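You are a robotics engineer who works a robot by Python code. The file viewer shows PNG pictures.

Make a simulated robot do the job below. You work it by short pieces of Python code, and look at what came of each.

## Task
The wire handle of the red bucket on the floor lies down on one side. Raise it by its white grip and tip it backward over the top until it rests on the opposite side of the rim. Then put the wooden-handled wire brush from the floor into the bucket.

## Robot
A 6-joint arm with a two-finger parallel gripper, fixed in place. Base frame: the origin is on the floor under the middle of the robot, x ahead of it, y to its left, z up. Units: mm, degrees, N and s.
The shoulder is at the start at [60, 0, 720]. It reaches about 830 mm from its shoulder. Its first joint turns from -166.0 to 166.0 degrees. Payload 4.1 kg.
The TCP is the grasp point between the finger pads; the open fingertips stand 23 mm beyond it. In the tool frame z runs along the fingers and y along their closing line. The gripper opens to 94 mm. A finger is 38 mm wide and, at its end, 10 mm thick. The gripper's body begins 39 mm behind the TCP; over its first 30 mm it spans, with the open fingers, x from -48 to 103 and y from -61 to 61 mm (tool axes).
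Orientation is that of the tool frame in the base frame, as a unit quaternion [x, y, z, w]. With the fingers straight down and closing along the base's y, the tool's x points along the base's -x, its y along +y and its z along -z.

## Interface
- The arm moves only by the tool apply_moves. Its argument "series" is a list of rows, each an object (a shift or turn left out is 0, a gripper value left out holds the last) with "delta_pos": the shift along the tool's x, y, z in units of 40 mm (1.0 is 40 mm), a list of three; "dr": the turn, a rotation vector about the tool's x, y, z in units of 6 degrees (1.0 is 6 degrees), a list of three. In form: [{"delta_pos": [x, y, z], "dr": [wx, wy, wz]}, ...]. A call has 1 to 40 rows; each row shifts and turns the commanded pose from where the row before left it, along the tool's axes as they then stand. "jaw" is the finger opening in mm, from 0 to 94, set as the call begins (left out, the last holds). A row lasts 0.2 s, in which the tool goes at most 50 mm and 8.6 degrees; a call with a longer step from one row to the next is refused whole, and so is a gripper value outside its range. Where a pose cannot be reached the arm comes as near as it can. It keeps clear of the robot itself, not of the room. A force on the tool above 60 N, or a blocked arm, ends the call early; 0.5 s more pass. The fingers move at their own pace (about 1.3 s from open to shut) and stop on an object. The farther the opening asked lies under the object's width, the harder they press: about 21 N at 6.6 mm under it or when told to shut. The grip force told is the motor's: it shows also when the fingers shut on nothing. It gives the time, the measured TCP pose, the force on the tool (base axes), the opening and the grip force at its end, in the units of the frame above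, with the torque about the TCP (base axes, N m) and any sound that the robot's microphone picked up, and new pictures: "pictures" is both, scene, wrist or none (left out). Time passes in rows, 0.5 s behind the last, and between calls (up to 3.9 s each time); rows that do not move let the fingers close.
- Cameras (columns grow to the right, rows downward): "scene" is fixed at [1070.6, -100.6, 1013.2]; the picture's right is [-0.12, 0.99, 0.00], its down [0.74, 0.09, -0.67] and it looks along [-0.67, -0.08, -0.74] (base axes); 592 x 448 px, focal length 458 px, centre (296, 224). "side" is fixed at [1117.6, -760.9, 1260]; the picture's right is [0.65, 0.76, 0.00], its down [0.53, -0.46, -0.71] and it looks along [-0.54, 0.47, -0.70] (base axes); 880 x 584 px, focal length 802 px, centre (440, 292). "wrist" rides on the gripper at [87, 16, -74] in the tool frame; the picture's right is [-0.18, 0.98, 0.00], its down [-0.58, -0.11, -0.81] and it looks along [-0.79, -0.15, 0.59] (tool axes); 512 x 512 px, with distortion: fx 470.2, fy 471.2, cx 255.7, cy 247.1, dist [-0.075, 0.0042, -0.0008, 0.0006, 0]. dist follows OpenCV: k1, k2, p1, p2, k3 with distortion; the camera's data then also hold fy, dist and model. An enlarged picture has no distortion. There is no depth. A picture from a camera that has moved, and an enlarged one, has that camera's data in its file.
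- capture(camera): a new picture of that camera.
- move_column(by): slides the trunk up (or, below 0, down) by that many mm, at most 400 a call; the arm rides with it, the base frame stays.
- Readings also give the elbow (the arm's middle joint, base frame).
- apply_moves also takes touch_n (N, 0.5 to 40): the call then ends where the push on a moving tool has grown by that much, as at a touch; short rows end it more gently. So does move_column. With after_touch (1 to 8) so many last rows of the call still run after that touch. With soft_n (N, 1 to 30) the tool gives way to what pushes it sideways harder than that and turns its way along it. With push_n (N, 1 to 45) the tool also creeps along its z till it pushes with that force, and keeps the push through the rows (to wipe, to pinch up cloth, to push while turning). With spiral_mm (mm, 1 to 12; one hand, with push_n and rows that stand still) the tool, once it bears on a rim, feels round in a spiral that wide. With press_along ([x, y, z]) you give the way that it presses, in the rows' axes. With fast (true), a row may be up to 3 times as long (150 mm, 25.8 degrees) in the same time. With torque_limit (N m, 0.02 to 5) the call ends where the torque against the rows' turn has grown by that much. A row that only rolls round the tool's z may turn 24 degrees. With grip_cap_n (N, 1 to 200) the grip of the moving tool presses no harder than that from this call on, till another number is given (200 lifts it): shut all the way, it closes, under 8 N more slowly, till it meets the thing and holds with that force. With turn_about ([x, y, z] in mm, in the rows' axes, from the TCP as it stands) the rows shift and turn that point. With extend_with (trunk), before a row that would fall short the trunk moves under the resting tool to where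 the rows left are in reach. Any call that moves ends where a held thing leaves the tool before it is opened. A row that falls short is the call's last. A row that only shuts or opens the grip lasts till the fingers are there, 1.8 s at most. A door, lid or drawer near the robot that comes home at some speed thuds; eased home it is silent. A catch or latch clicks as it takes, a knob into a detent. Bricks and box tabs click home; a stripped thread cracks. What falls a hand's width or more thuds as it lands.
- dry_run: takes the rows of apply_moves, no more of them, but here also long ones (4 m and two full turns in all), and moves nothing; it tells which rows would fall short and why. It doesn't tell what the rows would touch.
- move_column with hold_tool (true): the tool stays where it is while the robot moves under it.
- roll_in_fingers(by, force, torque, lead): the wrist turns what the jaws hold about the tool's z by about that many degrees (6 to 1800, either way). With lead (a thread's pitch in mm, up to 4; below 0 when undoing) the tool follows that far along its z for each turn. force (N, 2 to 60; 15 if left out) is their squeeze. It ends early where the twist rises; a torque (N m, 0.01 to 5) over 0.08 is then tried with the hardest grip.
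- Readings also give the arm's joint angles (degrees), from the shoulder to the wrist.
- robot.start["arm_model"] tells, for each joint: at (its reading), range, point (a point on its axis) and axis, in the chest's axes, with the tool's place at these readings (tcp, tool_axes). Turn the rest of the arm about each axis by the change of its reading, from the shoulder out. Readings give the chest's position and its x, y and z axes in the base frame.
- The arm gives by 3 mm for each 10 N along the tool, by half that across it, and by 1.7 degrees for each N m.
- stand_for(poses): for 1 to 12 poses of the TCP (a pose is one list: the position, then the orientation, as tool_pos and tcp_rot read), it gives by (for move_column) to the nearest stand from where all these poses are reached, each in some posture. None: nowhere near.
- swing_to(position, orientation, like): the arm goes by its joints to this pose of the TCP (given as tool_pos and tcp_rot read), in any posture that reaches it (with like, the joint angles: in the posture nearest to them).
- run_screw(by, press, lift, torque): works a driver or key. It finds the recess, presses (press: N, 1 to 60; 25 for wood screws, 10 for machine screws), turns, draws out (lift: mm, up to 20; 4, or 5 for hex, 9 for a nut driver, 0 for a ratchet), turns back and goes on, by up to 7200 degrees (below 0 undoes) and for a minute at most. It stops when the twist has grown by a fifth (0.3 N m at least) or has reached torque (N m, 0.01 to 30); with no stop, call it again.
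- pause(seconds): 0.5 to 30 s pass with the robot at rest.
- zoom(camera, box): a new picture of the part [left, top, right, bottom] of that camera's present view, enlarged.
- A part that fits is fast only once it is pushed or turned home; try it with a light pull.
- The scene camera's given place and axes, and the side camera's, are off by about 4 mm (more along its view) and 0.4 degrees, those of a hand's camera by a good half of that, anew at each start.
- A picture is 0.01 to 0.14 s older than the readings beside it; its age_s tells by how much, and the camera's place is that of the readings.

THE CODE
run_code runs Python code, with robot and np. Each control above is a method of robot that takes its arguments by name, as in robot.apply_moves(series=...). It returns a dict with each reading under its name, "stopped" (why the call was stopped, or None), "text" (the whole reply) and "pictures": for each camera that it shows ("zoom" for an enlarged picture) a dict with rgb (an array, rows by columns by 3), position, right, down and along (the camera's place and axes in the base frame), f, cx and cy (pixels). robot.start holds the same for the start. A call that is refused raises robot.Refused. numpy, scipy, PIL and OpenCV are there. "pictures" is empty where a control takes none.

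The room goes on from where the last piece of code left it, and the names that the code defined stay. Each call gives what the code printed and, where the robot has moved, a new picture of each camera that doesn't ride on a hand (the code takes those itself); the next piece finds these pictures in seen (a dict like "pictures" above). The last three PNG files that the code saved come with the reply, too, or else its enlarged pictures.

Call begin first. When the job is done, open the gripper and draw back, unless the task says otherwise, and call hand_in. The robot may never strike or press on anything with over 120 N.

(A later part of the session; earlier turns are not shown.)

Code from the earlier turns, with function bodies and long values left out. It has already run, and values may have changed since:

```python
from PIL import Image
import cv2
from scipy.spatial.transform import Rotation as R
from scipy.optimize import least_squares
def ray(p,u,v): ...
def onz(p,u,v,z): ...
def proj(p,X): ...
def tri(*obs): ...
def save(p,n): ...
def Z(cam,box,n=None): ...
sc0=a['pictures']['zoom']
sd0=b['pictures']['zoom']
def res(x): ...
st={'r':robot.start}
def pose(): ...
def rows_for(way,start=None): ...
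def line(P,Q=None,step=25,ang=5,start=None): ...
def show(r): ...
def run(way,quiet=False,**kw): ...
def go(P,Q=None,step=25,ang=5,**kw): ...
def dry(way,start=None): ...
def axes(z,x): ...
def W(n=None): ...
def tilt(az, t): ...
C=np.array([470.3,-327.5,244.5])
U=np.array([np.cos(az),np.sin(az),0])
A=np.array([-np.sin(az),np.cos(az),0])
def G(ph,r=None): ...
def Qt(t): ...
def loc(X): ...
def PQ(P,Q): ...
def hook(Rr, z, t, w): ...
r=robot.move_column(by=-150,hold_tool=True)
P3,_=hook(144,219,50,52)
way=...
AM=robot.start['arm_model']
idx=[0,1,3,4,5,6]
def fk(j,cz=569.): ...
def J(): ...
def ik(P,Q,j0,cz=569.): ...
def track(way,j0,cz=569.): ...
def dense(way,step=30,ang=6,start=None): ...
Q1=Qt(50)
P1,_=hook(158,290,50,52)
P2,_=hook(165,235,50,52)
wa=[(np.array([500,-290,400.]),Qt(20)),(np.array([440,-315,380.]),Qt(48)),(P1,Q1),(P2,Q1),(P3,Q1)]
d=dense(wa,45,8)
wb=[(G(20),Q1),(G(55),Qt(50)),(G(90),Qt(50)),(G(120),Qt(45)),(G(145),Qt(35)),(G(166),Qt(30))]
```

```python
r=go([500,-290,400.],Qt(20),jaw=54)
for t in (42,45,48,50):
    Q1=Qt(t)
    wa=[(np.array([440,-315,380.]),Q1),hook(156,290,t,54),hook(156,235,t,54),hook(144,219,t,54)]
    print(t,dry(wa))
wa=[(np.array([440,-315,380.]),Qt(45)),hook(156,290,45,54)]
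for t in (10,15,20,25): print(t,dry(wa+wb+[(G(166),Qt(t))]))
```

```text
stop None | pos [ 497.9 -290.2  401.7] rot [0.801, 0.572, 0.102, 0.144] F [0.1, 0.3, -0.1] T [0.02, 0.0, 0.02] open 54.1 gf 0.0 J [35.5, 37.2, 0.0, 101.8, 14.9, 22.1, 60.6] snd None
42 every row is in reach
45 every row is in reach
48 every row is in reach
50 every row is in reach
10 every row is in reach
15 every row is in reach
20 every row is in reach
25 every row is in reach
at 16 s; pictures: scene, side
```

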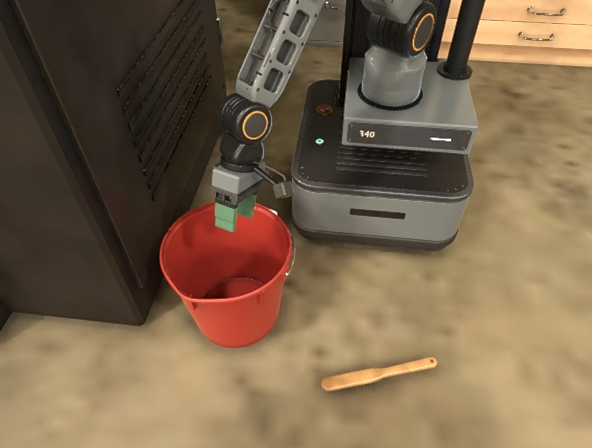

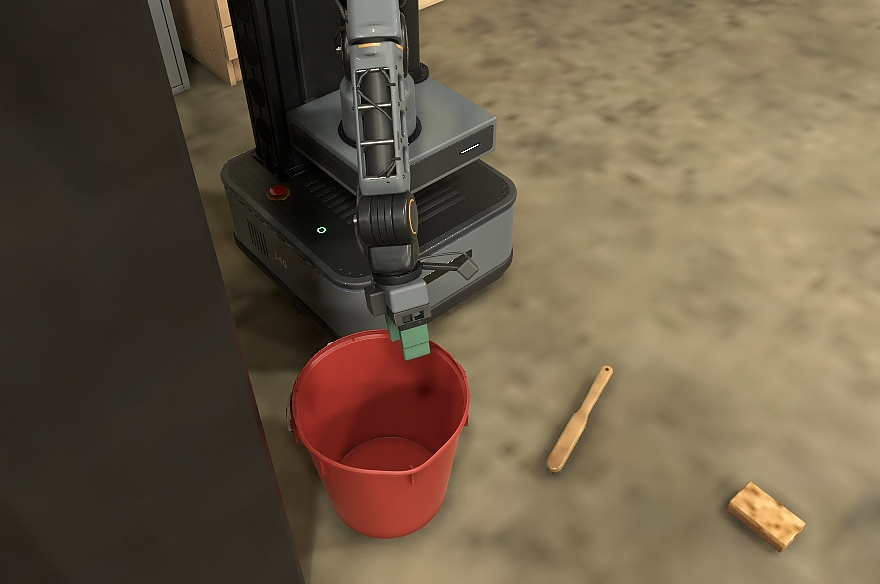

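```python
T=48;Q1=Qt(T)
r=run(dense([(np.array([440,-315,380.]),Q1),hook(160,310,T,54)],20,3))
r=run(dense([hook(160,262,T,54)],8,3),touch_n=3)
def corner(w=None):
    p,q=pose();w=w or st['r']['opening'];return loc(p+q.apply([0,-w/2,23]))
print(corner())
w5=W('a.png')
def overlay(p,pts,n,col=(0,255,255)):
    im=p['rgb'].copy()
    for u,v in proj(p,np.array(pts)): 
        if np.isfinite(u) and abs(u)<5000 and abs(v)<5000: cv2.circle(im,(int(round(u)),int(round(v))),2,col,-1)
    Image.fromarray(im).save(n)
rim=[np.array([C[0],C[1],262.8])+134.6*(np.cos(x)*U+np.sin(x)*A) for x in np.radians(np.arange(0,360,6))]
overlay(w5,rim+[G(-2.4)+s*A for s in (-45,0,45)],'b.png')
```

```text
stop None | pos [ 320.9 -276.2  344.9] rot [0.745, 0.53, 0.235, 0.329] F [-0.2, -0.5, 0.4] T [-0.04, 0.02, 0.03] open 54.1 gf 0.0 J [59.4, 37.1, 0.0, 139.9, 137.9, 45.6, -87.2] snd None
stop None | pos [ 321.7 -272.4  296.8] rot [0.744, 0.528, 0.238, 0.332] F [0.0, -0.4, 0.3] T [0.01, 0.03, 0.03] open 54.1 gf 0.0 J [59.5, 47.7, 0.0, 136.2, 141.6, 51.2, -92.9] snd None
[-159.3    3.6  261.3]
at 22 s; pictures: scene, side, a.png, b.png
```

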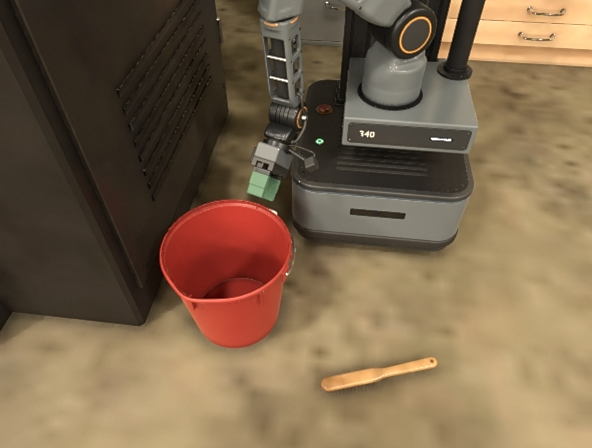

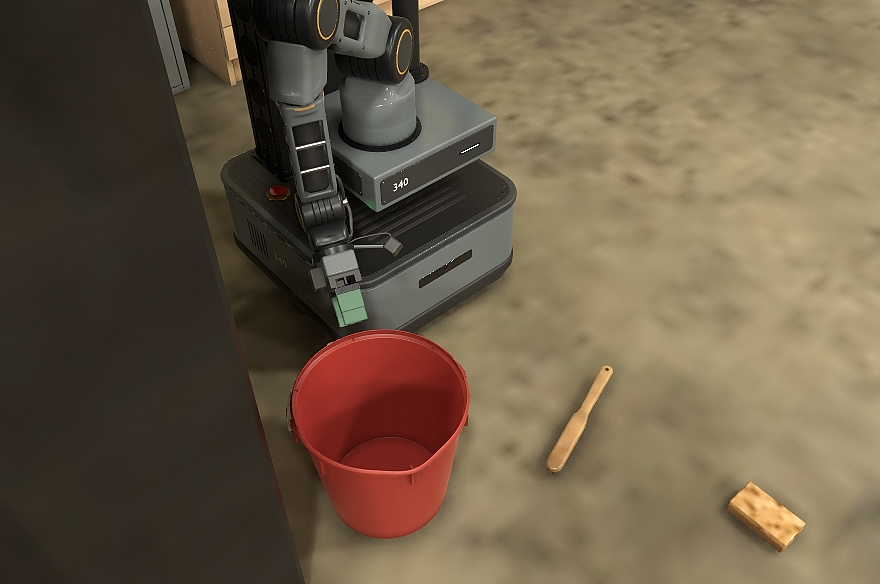

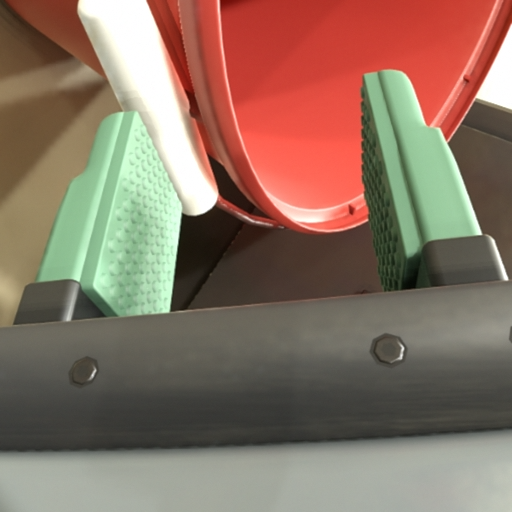

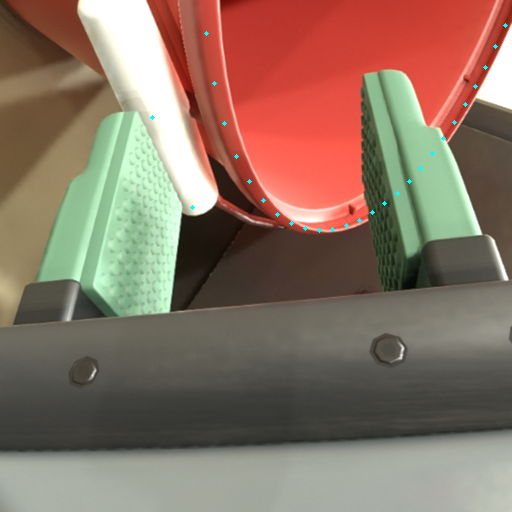

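```python
r=run(dense([hook(160,232,T,54)],5,3),touch_n=2.5);print(corner())
w6=W('a.png')
def fingers():
    p,q=pose();w=st['r']['opening']
    return [p+q.apply([x,s*w/2,23]) for x in (-19,0,19) for s in (-1,1)]
overlay(w6,rim+[G(-2.4)+s*A for s in (-45,0,45)]+fingers(),'b.png')
```

```text
stop None | pos [ 318.8 -277.5  265.9] rot [0.743, 0.531, 0.234, 0.333] F [0.0, 0.1, -0.2] T [0.01, 0.0, 0.03] open 54.1 gf 0.1 J [60.1, 54.1, 0.0, 132.8, 143.0, 53.4, -96.1] snd None
[-160.5   -2.5  230.4]
at 23 s; pictures: scene, side, a.png, b.png
```

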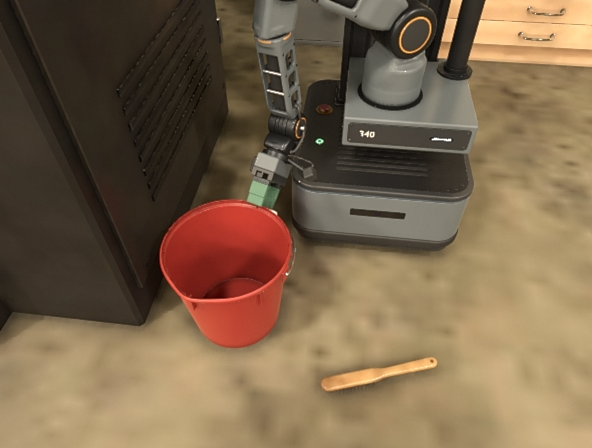

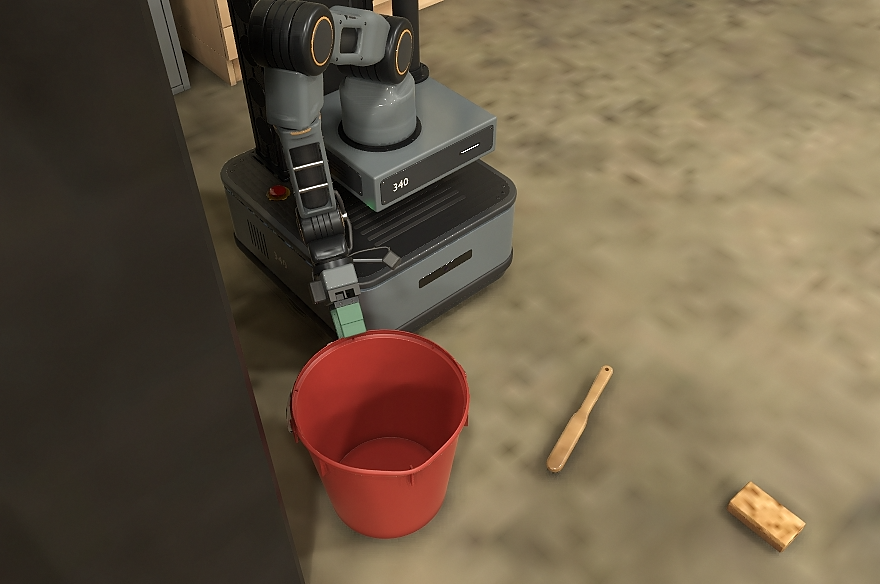

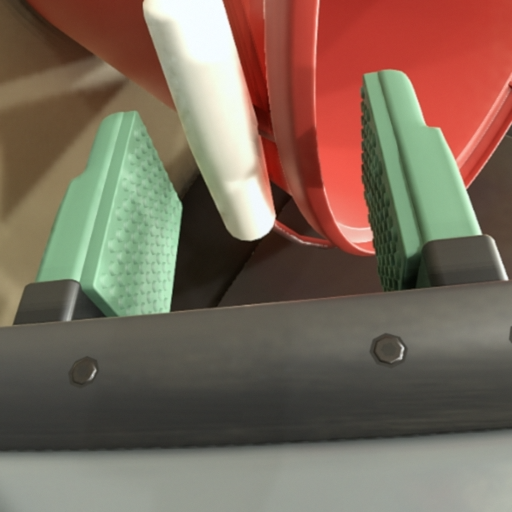

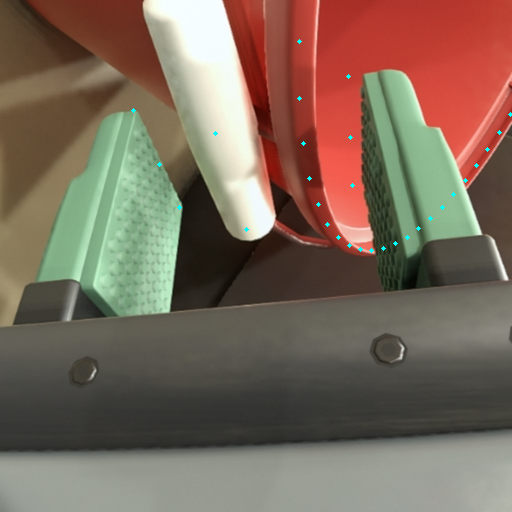

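```python
def meas():
    r=st['r'];return np.array(r['tool_pos'],float),R.from_quat(r['tcp_rot'])
st['cmd']=meas()
def pose(): return st['cmd']
def run(way,quiet=False,**kw):
    for i in range(0,len(way),40):
        w=way[i:i+40]
        r=robot.apply_moves(series=rows_for(w),**kw);st['r']=r
        if r['stopped']: st['cmd']=meas();break
        st['cmd']=(np.array(w[-1][0],float),w[-1][1])
    if not quiet or r['stopped']:
        show(r);m=meas();print('  meas-cmd',m[0]-st['cmd'][0],np.degrees((m[1]*st['cmd'][1].inv()).as_rotvec()))
        for l in r['text'].split('\n'):
            if any(k in l.lower() for k in ('sound','short','heard','micro')): print('  !!',l)
    return r
def corner(w=None):
    p,q=meas();w=w or st['r']['opening'];return loc(p+q.apply([0,-w/2,23]))
def fingers():
    p,q=meas();w=st['r']['opening']
    return [p+q.apply([x,s*w/2,23]) for x in (-19,0,19) for s in (-1,1)]
def hk(Rr,z,t=48,w=54):
    P,Q=hook(Rr,z,t,w);return P-1.5*A,Q
r=run(dense([hk(145.5,220)],4,3),touch_n=2.5);print(corner())
w7=W('a.png')
overlay(w7,rim+[G(-2.4)+s*A for s in (-45,0,45)]+fingers(),'b.png')
```

```text
stop None | pos [ 334.  -281.4  256.9] rot [0.744, 0.53, 0.236, 0.33] F [-0.2, 0.3, 0.9] T [0.03, -0.01, 0.0] open 54.1 gf 0.0 J [57.8, 56.2, 0.0, 129.6, 144.2, 52.4, -94.5] snd None
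  meas-cmd [0.8 0.2 1.4] [0.1 0.1 0.1]
[-145.    -1.   221.4]
at 25 s; pictures: scene, side, a.png, b.png
```

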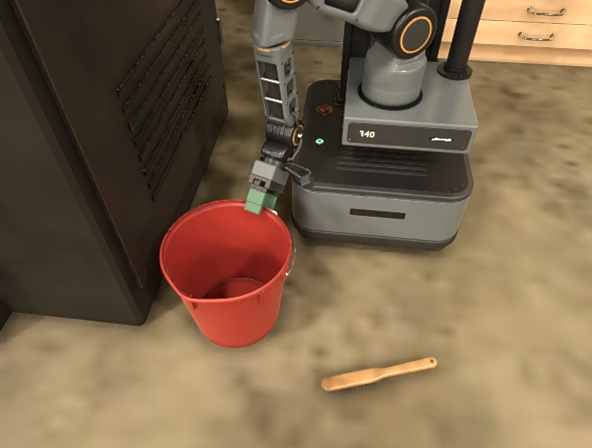

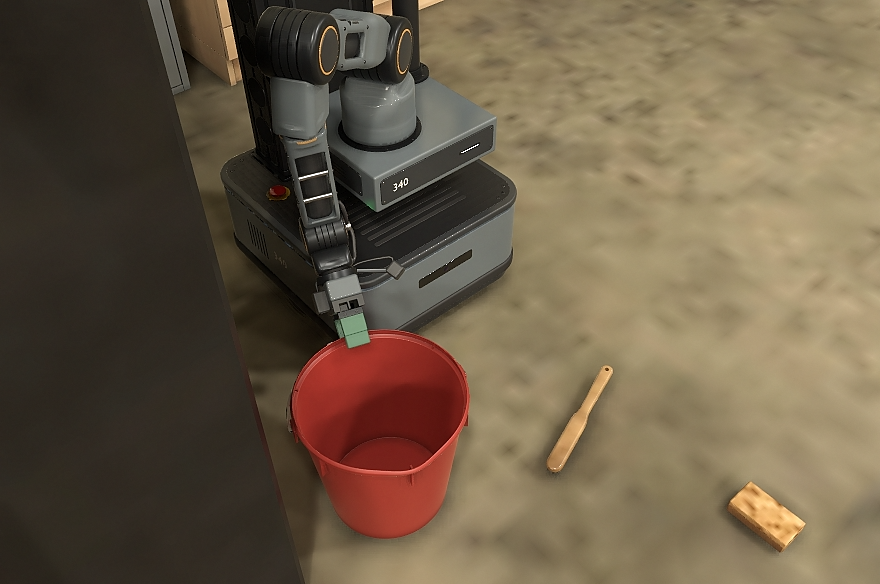

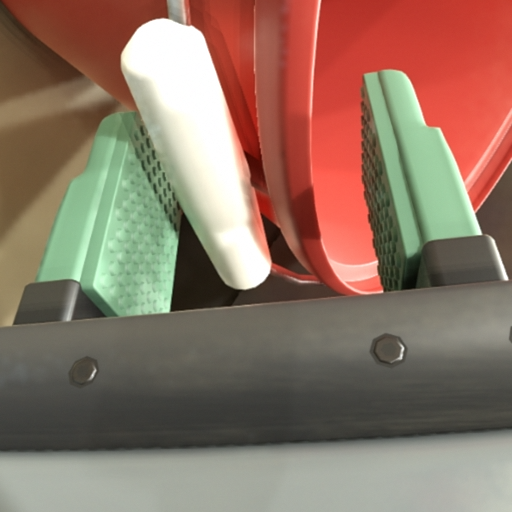

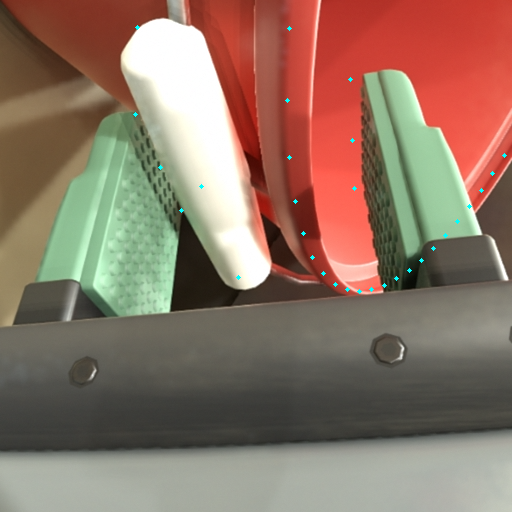

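```python
r=run(dense([hk(145,246)],4,3),touch_n=3);print(corner())
w8=W('a.png')
```

```text
stop None | pos [ 334.5 -280.9  281.7] rot [0.745, 0.531, 0.234, 0.329] F [-1.4, 0.3, -0.4] T [-0.03, 0.01, 0.02] open 54.1 gf 0.6 J [57.7, 50.8, 0.0, 132.4, 143.1, 50.2, -92.5] snd None
  meas-cmd [0.8 0.9 0.2] [0.1 0.4 0. ]
[-144.8   -0.4  246.2]
at 26 s; pictures: scene, side, a.png
```

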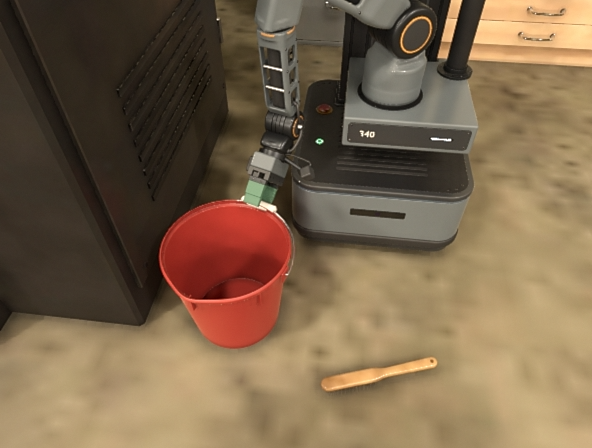

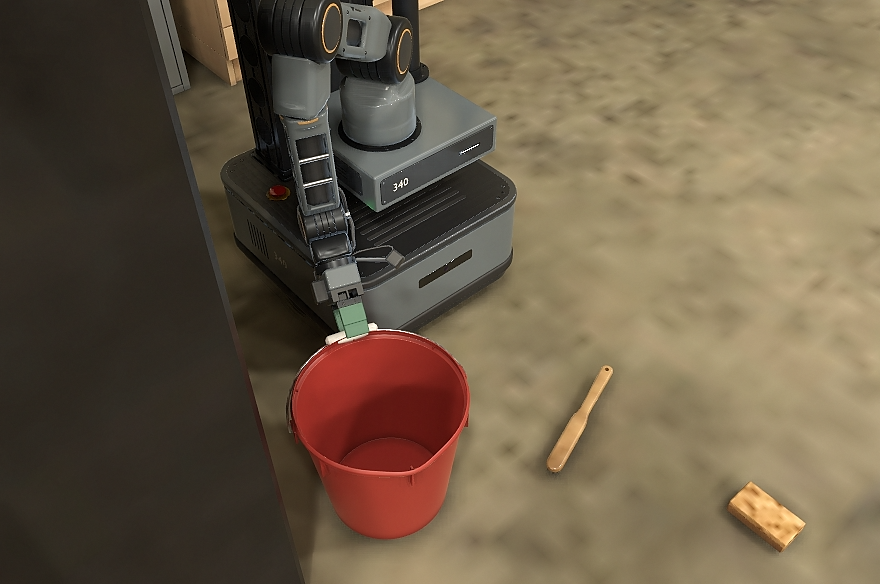

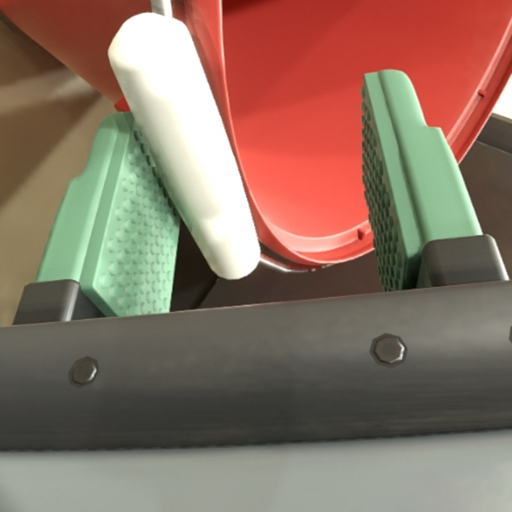

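```python
def ontool(p,u,v,x):
    P,Q=meas();o,d=ray(p,u,v);o=Q.inv().apply(o-P);d=Q.inv().apply(d);return o+d*(x-o[0])/d[0]
print(ontool(w8,150,52,42),ontool(w8,232,256,-42))
r=run(dense([hk(144.5,256),hk(143,265),hk(141,270)],3,3),touch_n=3);print(corner())
w9=W('a.png')
```

```text
[ 42.  -11.9   6.9] [-42.  -15.8  18.5]
stop None | pos [ 337.1 -283.   306.4] rot [0.745, 0.53, 0.236, 0.329] F [-0.6, -0.3, -0.2] T [-0.01, -0.01, 0.0] open 54.3 gf 0.7 J [57.4, 45.7, 0.0, 134.3, 141.7, 47.8, -89.9] snd None
  meas-cmd [-0.4  0.1  0.9] [0.2 0.2 0. ]
[-141.6   -1.4  270.8]
at 29 s; pictures: scene, side, a.png
```

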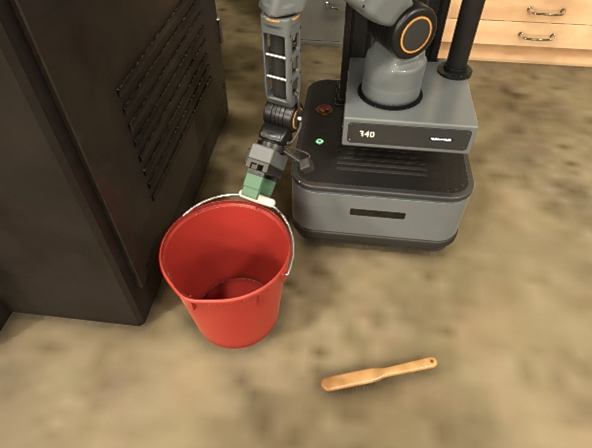

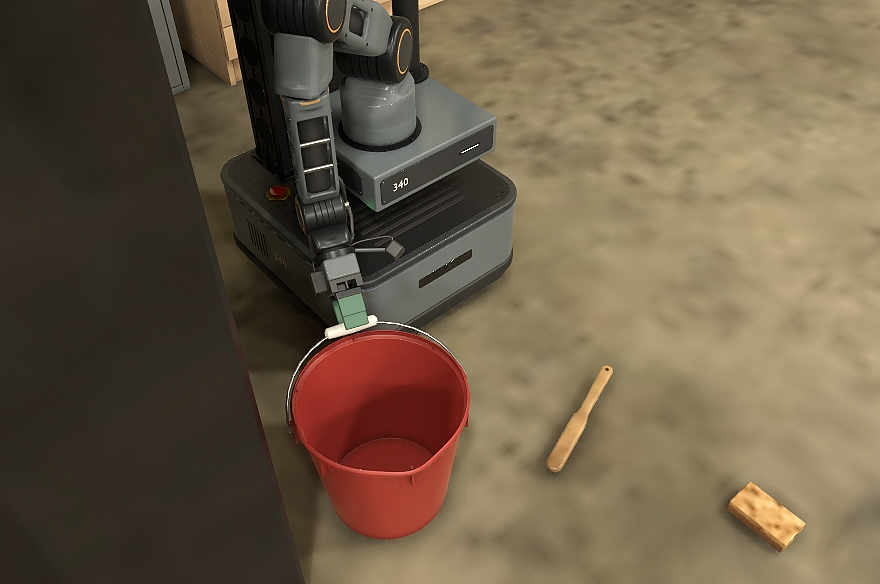

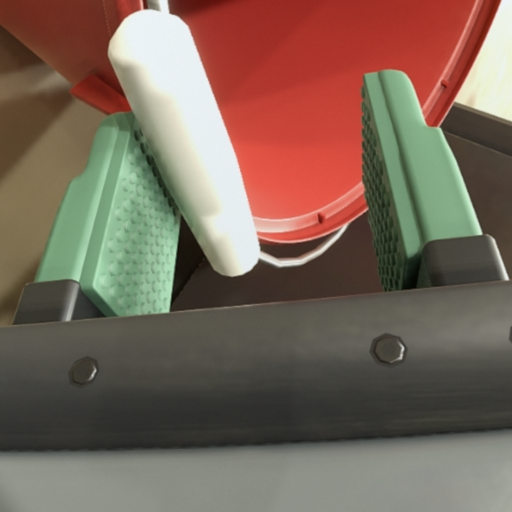

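```python
def at(ph,t,y=0,z=5): Q=Qt(t);return G(ph)-1.5*A-Q.apply([0,y,z]),Q
way=[at(20,48,-17,12),at(25,48,-17,8),at(30,48,-17,5),at(36,48,-17,4)]
print([loc(w[0]+w[1].apply([0,-27,23])) for w in way])
r=run(dense(way,4,3),touch_n=3);print(corner())
w10=W('a.png')
```

```text
[array([-134.1,   -1.5,  279.1]), array([-126.3,   -1.5,  288. ]), array([-118.3,   -1.5,  297.2]), array([-109.3,   -1.5,  309.2])]
stop None | pos [ 367.8 -293.4  347.1] rot [0.745, 0.531, 0.235, 0.329] F [-0.3, 0.2, 0.6] T [0.02, 0.01, 0.04] open 54.3 gf 0.7 J [53.6, 38.5, 0.0, 132.6, 139.9, 40.7, -82.2] snd None
  meas-cmd [0.4 0.1 2.5] [0.1 0.3 0.1]
[-109.3   -1.3  311.5]
at 32 s; pictures: scene, side, a.png
```

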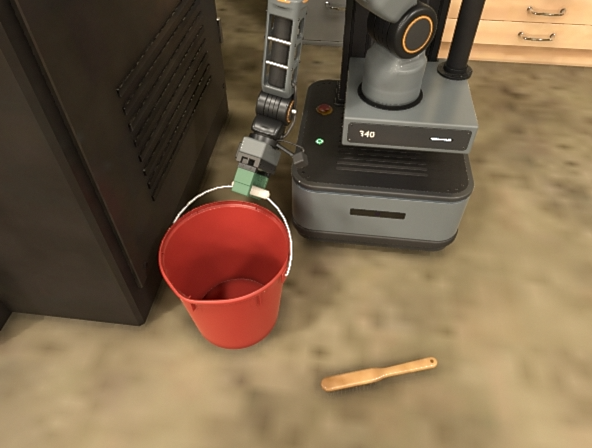

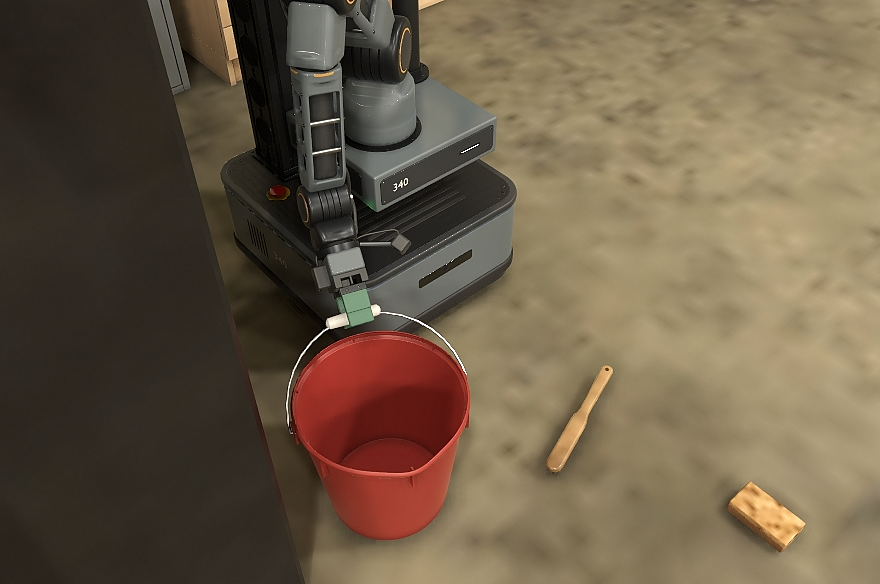

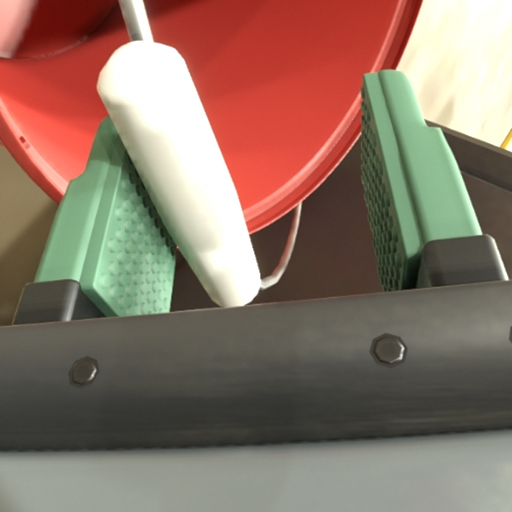

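```python
def cmp_bucket(n='b.png'):
    s=Z('side',[270,310,490,550]);c=Z('scene',[140,180,320,360])
    def red(p): x=p['rgb'].astype(float);return (x[...,0]>1.7*x[...,1]+5)
    outs=[]
    for p0,p1 in ((sd0,s),(sc0,c)):
        m0,m1=red(p0),red(p1);im=p1['rgb'].copy();im[m0&~m1]=(0,255,255);im[m1&~m0]=(255,255,0);outs.append(im)
    h=max(o.shape[0] for o in outs);Image.fromarray(np.hstack([np.pad(o,((0,h-o.shape[0]),(0,0),(0,0))) for o in outs])).save(n)
    return s,c
s1,c1=cmp_bucket()
print(ontool(w10,140,82,42),ontool(w10,236,286,-42))
```

```text
[ 42.  -15.3   2.6] [-42.  -15.9   9. ]
at 32 s; pictures: b.png
```

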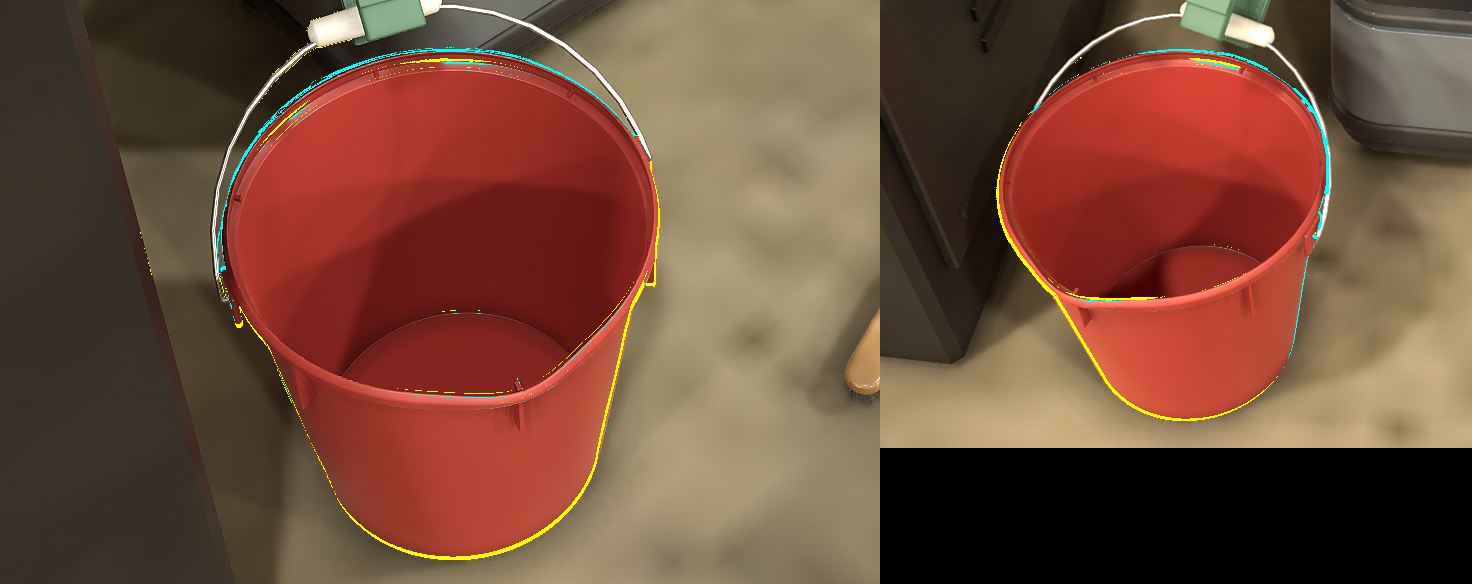

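```python
C=C+3*U
def polar(X):
    l=loc(X);return np.degrees(np.arctan2(l[2]-C[2],-l[0])),np.hypot(l[0],l[2]-C[2]),l[1]
P,Q=pose();print(polar(P+Q.apply([0,-16,5.8])),polar(P+Q.apply([0,0,5.8])))
r=run([pose()]*5,jaw=34,grip_cap_n=3)
r=run([pose()]*12,jaw=0,grip_cap_n=3);print(r['text'])
w11=W('a.png')
```

```text
(np.float64(35.62142161926151), np.float64(144.8355447301233), np.float64(-1.499999999999984)) (np.float64(41.96383697581522), np.float64(143.9389726483984), np.float64(-1.5000000000000016))
stop None | pos [ 368.5 -292.8  345.4] rot [0.746, 0.529, 0.236, 0.33] F [-0.4, 0.2, -1.7] T [0.03, -0.01, 0.0] open 35.0 gf 0.8 J [53.8, 38.8, 0.0, 132.5, 139.8, 41.1, -82.1] snd None
  meas-cmd [1.1 0.7 0.8] [ 0.2  0.1 -0.1]
stop None | pos [ 368.5 -292.6  345.8] rot [0.746, 0.529, 0.236, 0.33] F [-0.9, -0.3, 0.2] T [0.01, -0.01, -0.01] open 20.6 gf 2.3 J [53.7, 38.7, 0.0, 132.5, 139.7, 41.0, -82.0] snd None
  meas-cmd [1.1 0.9 1.2] [ 0.2  0.1 -0.1]
clock: 39.4
tool_pos: [368.5, -292.6, 345.8]
tcp_rot: [0.746, 0.529, 0.236, 0.33]
wrist_force: [-0.9, -0.3, 0.2]
mean force: [-0.25, 0.14, -0.23]
torque: [0.01, -0.01, -0.01]
opening: 20.6
finger_force: 2.3
joint angles: [53.7, 38.7, 0.0, 132.5, 139.7, 41.0, -82.0]
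elbow: [191.7, -180.6, 793.6]
joints allow a turn about the tool's z of: [250.0, -90.0]
trunk travel left (down, up): [0.0, 590.0]
chest position: [-0.6, -0.5, 569.0]
chest axes: [[1.0, 0.0, 0.0], [0.0, 1.0, 0.0], [0.0, 0.0, 1.0]]
at 39 s; pictures: scene, side, a.png
```

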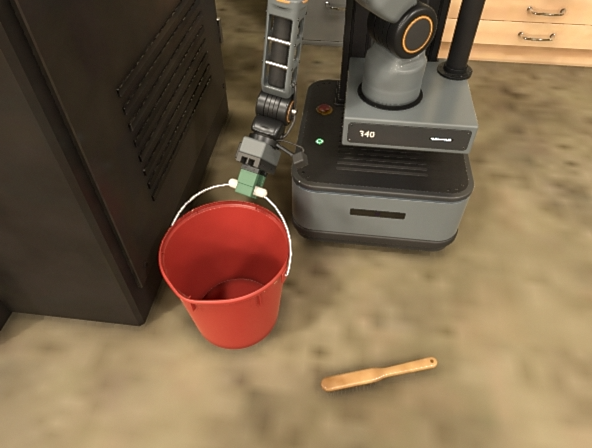

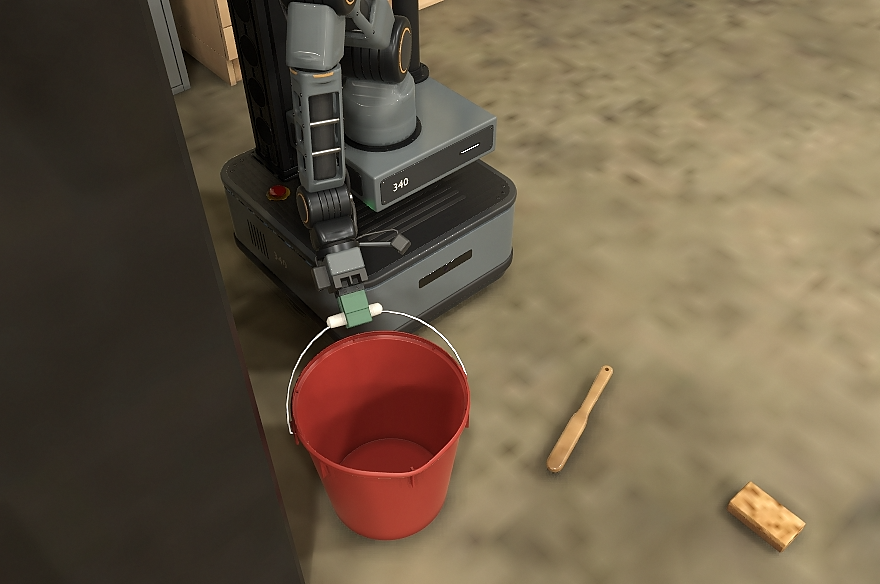

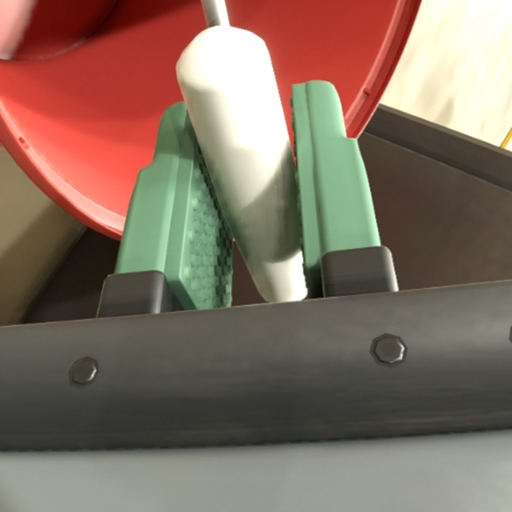

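```python
print(ontool(w11,224,66,42),ontool(w11,284,284,-42))
way=[at(ph,90-ph,0,5.8) for ph in np.arange(43.5,75.1,1.5)]
_=track(way[::3],J())
print(dry(way))
r=run(way,touch_n=6)
w12=W('a.png')
```

```text
[42.   2.2  0.5] [-42.    1.5   6.6]
[ 369.8 -294.3  347.8] [ 53.2  37.5 132.1 139.   38.2 -80.6] 0.0
[ 377.7 -297.   356. ] [ 51.4  35.1 130.  134.8  30.3 -74.2] 0.0
[ 386.3 -300.   363.6] [ 49.6  33.3 127.3 126.9  22.8 -64.2] 0.0
[ 395.4 -303.1  370.4] [ 48.   32.4 124.  111.2  16.4 -46.8] 0.0
[ 405.  -306.5  376.4] [ 46.4  32.2 120.2  81.9  12.8 -16.1] 0.0
[ 415.  -309.9  381.6] [ 44.9  32.8 115.8  47.3  13.9  19.7] 0.0
[ 425.3 -313.5  386. ] [ 43.5  33.9 111.   25.3  18.9  42.8] 0.0
[ 435.9 -317.2  389.5] [ 42.2  35.7 105.7  13.7  25.3  55.1] 0.0
every row is in reach
stop None | pos [ 437.2 -318.   389.9] rot [0.809, 0.574, 0.074, 0.105] F [-0.4, -1.1, 0.7] T [-0.02, -0.01, 0.01] open 20.7 gf 2.2 J [42.2, 36.0, 0.0, 105.5, 13.5, 25.5, 55.5] snd None
  meas-cmd [ 1.3 -0.8  0.4] [ 0.   0.2 -0.2]
at 44 s; pictures: scene, side, a.png
```

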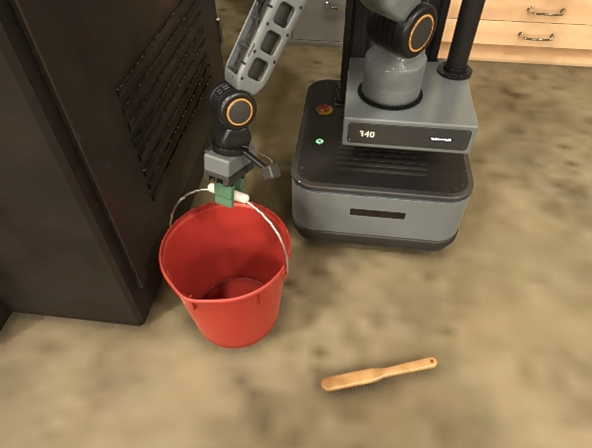

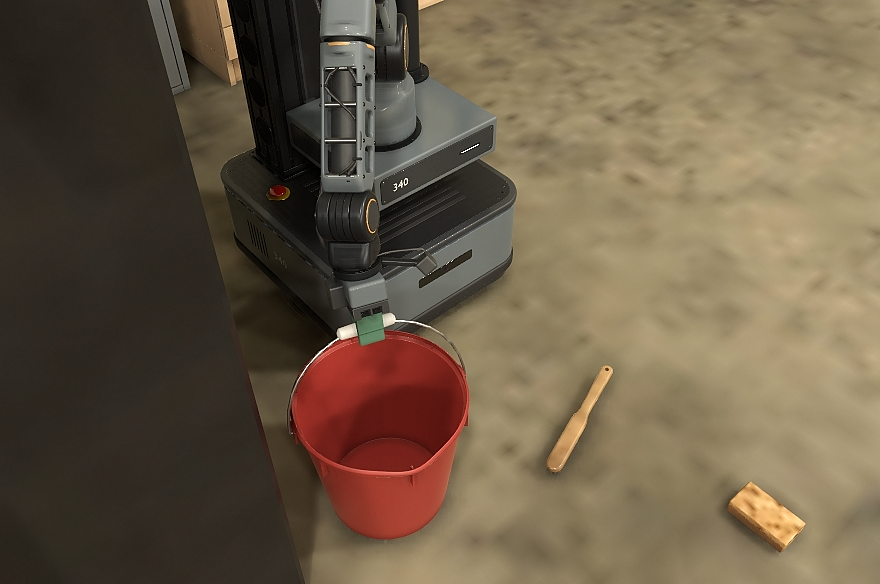

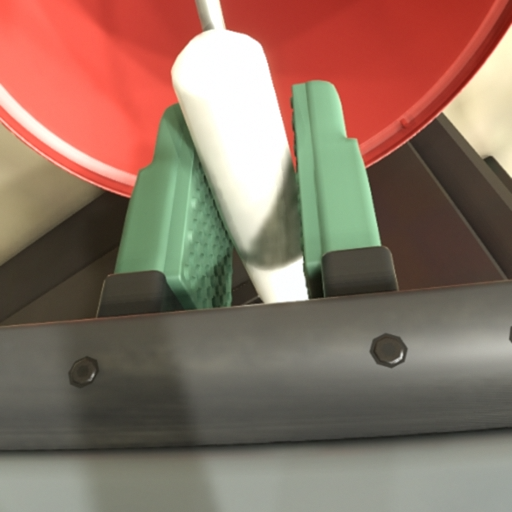

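```python
phs=np.arange(76.5,111.1,1.5)
way=[at(ph,np.interp(ph,[75,85,111],[15,8,8]),0,np.interp(ph,[75,85],[5.8,5.0])) for ph in phs]
print(dry(way))
r=run(way,touch_n=6)
r=run([pose()]*4,quiet=True);print(r.get('mean force'))
w13=W('a.png');s1,c1=cmp_bucket()
```

```text
every row is in reach
stop None | pos [ 520.6 -347.5  384.2] rot [0.813, 0.577, 0.043, 0.057] F [0.6, -0.2, 0.4] T [0.01, 0.03, 0.02] open 20.4 gf 2.1 J [37.9, 51.3, 0.0, 76.6, 4.0, 44.4, 68.7] snd None
  meas-cmd [-0.3 -0.9  0. ] [ 0.2 -0.3 -0.2]
[0.48, -0.32, 0.68]
at 51 s; pictures: scene, side, a.png, b.png
```

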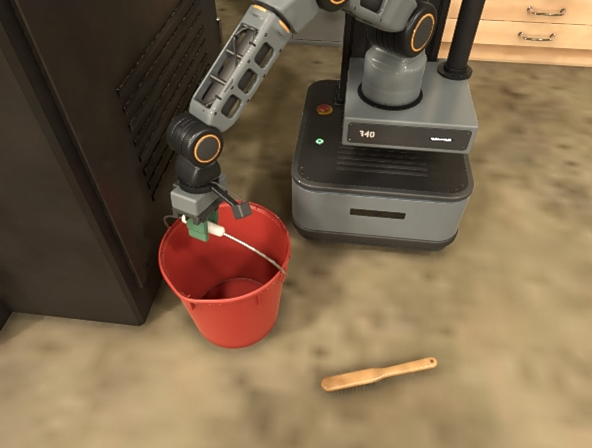

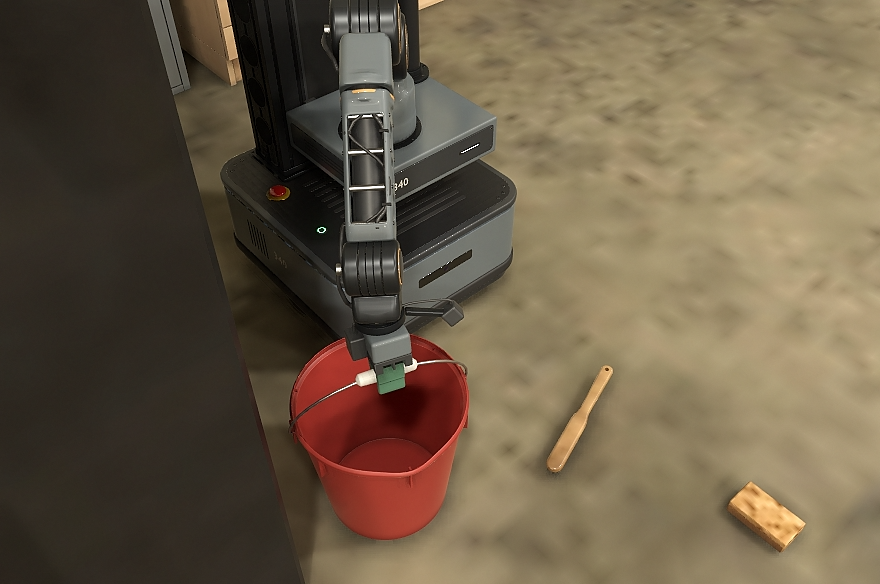

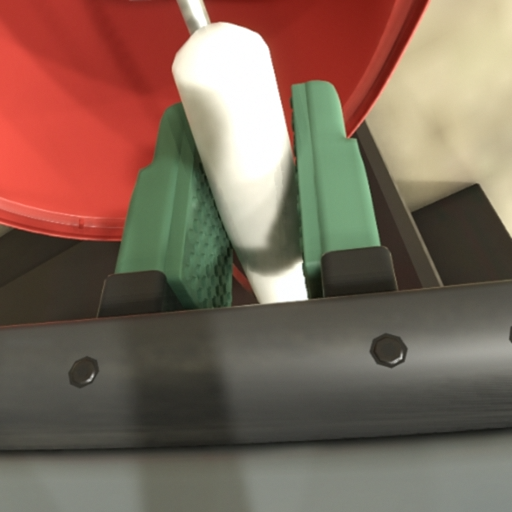

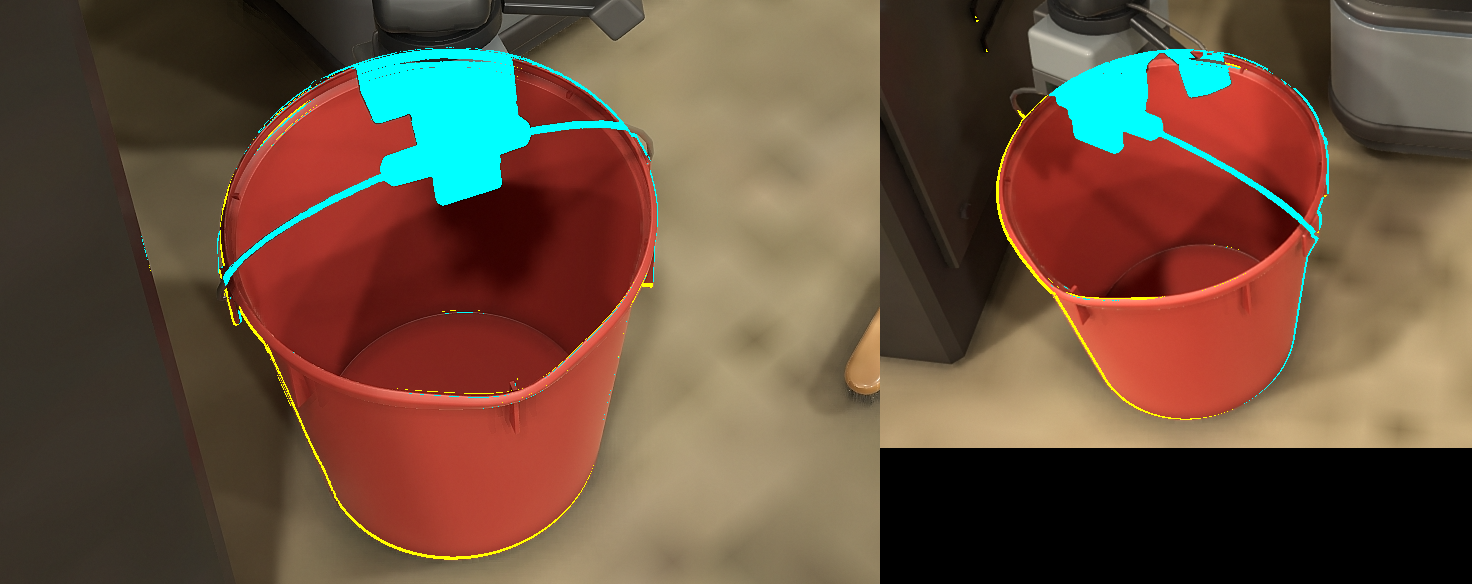

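```python
print(ontool(w13,220,62,42))
r=run([pose()]*3,jaw=25,quiet=True)
r=run(dense([at(111,8,0,12)],2,3),touch_n=4)
r=run([pose()]*8,jaw=0,grip_cap_n=3)
w14=W('a.png')
phs=np.arange(112.5,166.1,1.5)
way=[at(ph,np.interp(ph,[111,135,166],[8,8,12]),0,12) for ph in phs]
print(dry(way))
```

```text
[42.   2.4  0.5]
stop None | pos [ 519.8 -347.2  389.9] rot [0.814, 0.577, 0.04, 0.056] F [0.1, 0.3, 0.4] T [-0.02, -0.01, 0.02] open 25.5 gf 0.3 J [37.8, 50.5, 0.0, 76.8, 3.5, 45.3, 69.2] snd None
  meas-cmd [-0.1 -0.9 -1.2] [ 0.1  0.1 -0.2]
stop None | pos [ 519.9 -347.4  389.9] rot [0.814, 0.577, 0.04, 0.056] F [-0.4, -0.4, 1.0] T [0.02, -0.01, -0.02] open 20.5 gf 2.4 J [37.8, 50.6, 0.0, 76.7, 3.5, 45.4, 69.2] snd None
  meas-cmd [-0.  -1.1 -1.2] [ 0.1  0.1 -0.2]
every row is in reach
at 55 s; pictures: scene, side, a.png
```

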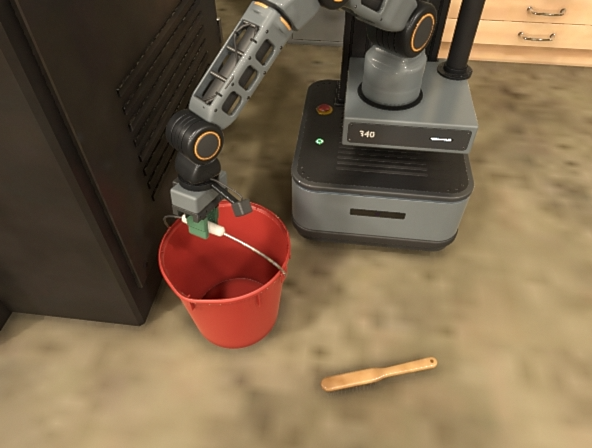

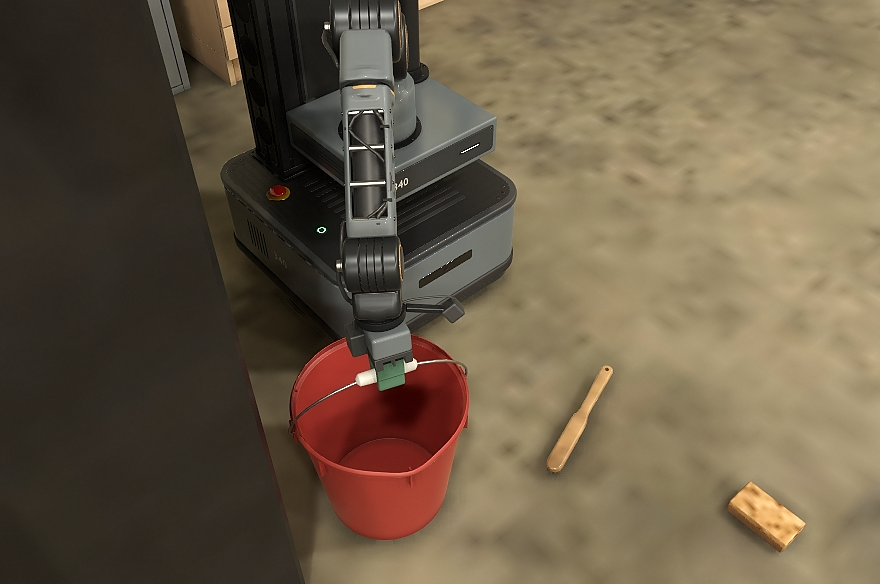

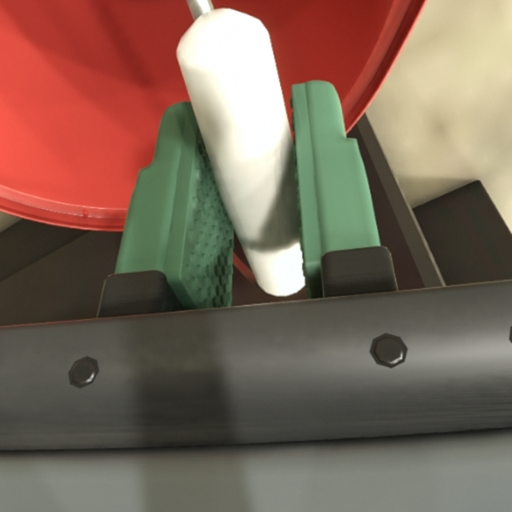

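```python
print(ontool(w14,224,48,42),ontool(w14,280,274,-42))
r=run([w for w,ph in zip(way,phs) if ph<=150.1],touch_n=5)
r=run([pose()]*4,quiet=True);print(r.get('mean force'))
w15=W('a.png');s1=Z('side',[270,330,490,550],'b.png');c1=Z('scene',[130,190,310,370],'c.png')
```

```text
[42.   2.8  5.9] [-42.    1.2  10.1]
stop None | pos [ 589.7 -370.8  327.6] rot [0.813, 0.576, 0.051, 0.068] F [0.1, -0.7, 0.0] T [0.01, -0.07, -0.04] open 20.6 gf 2.6 J [35.8, 70.9, 0.0, 48.9, 3.8, 50.9, 71.3] snd None
  meas-cmd [ 0.9 -0.7 -0.9] [ 0.3  0.1 -0.2]
[0.49, -0.29, 0.22]
at 62 s; pictures: scene, side, a.png, b.png, c.png
```

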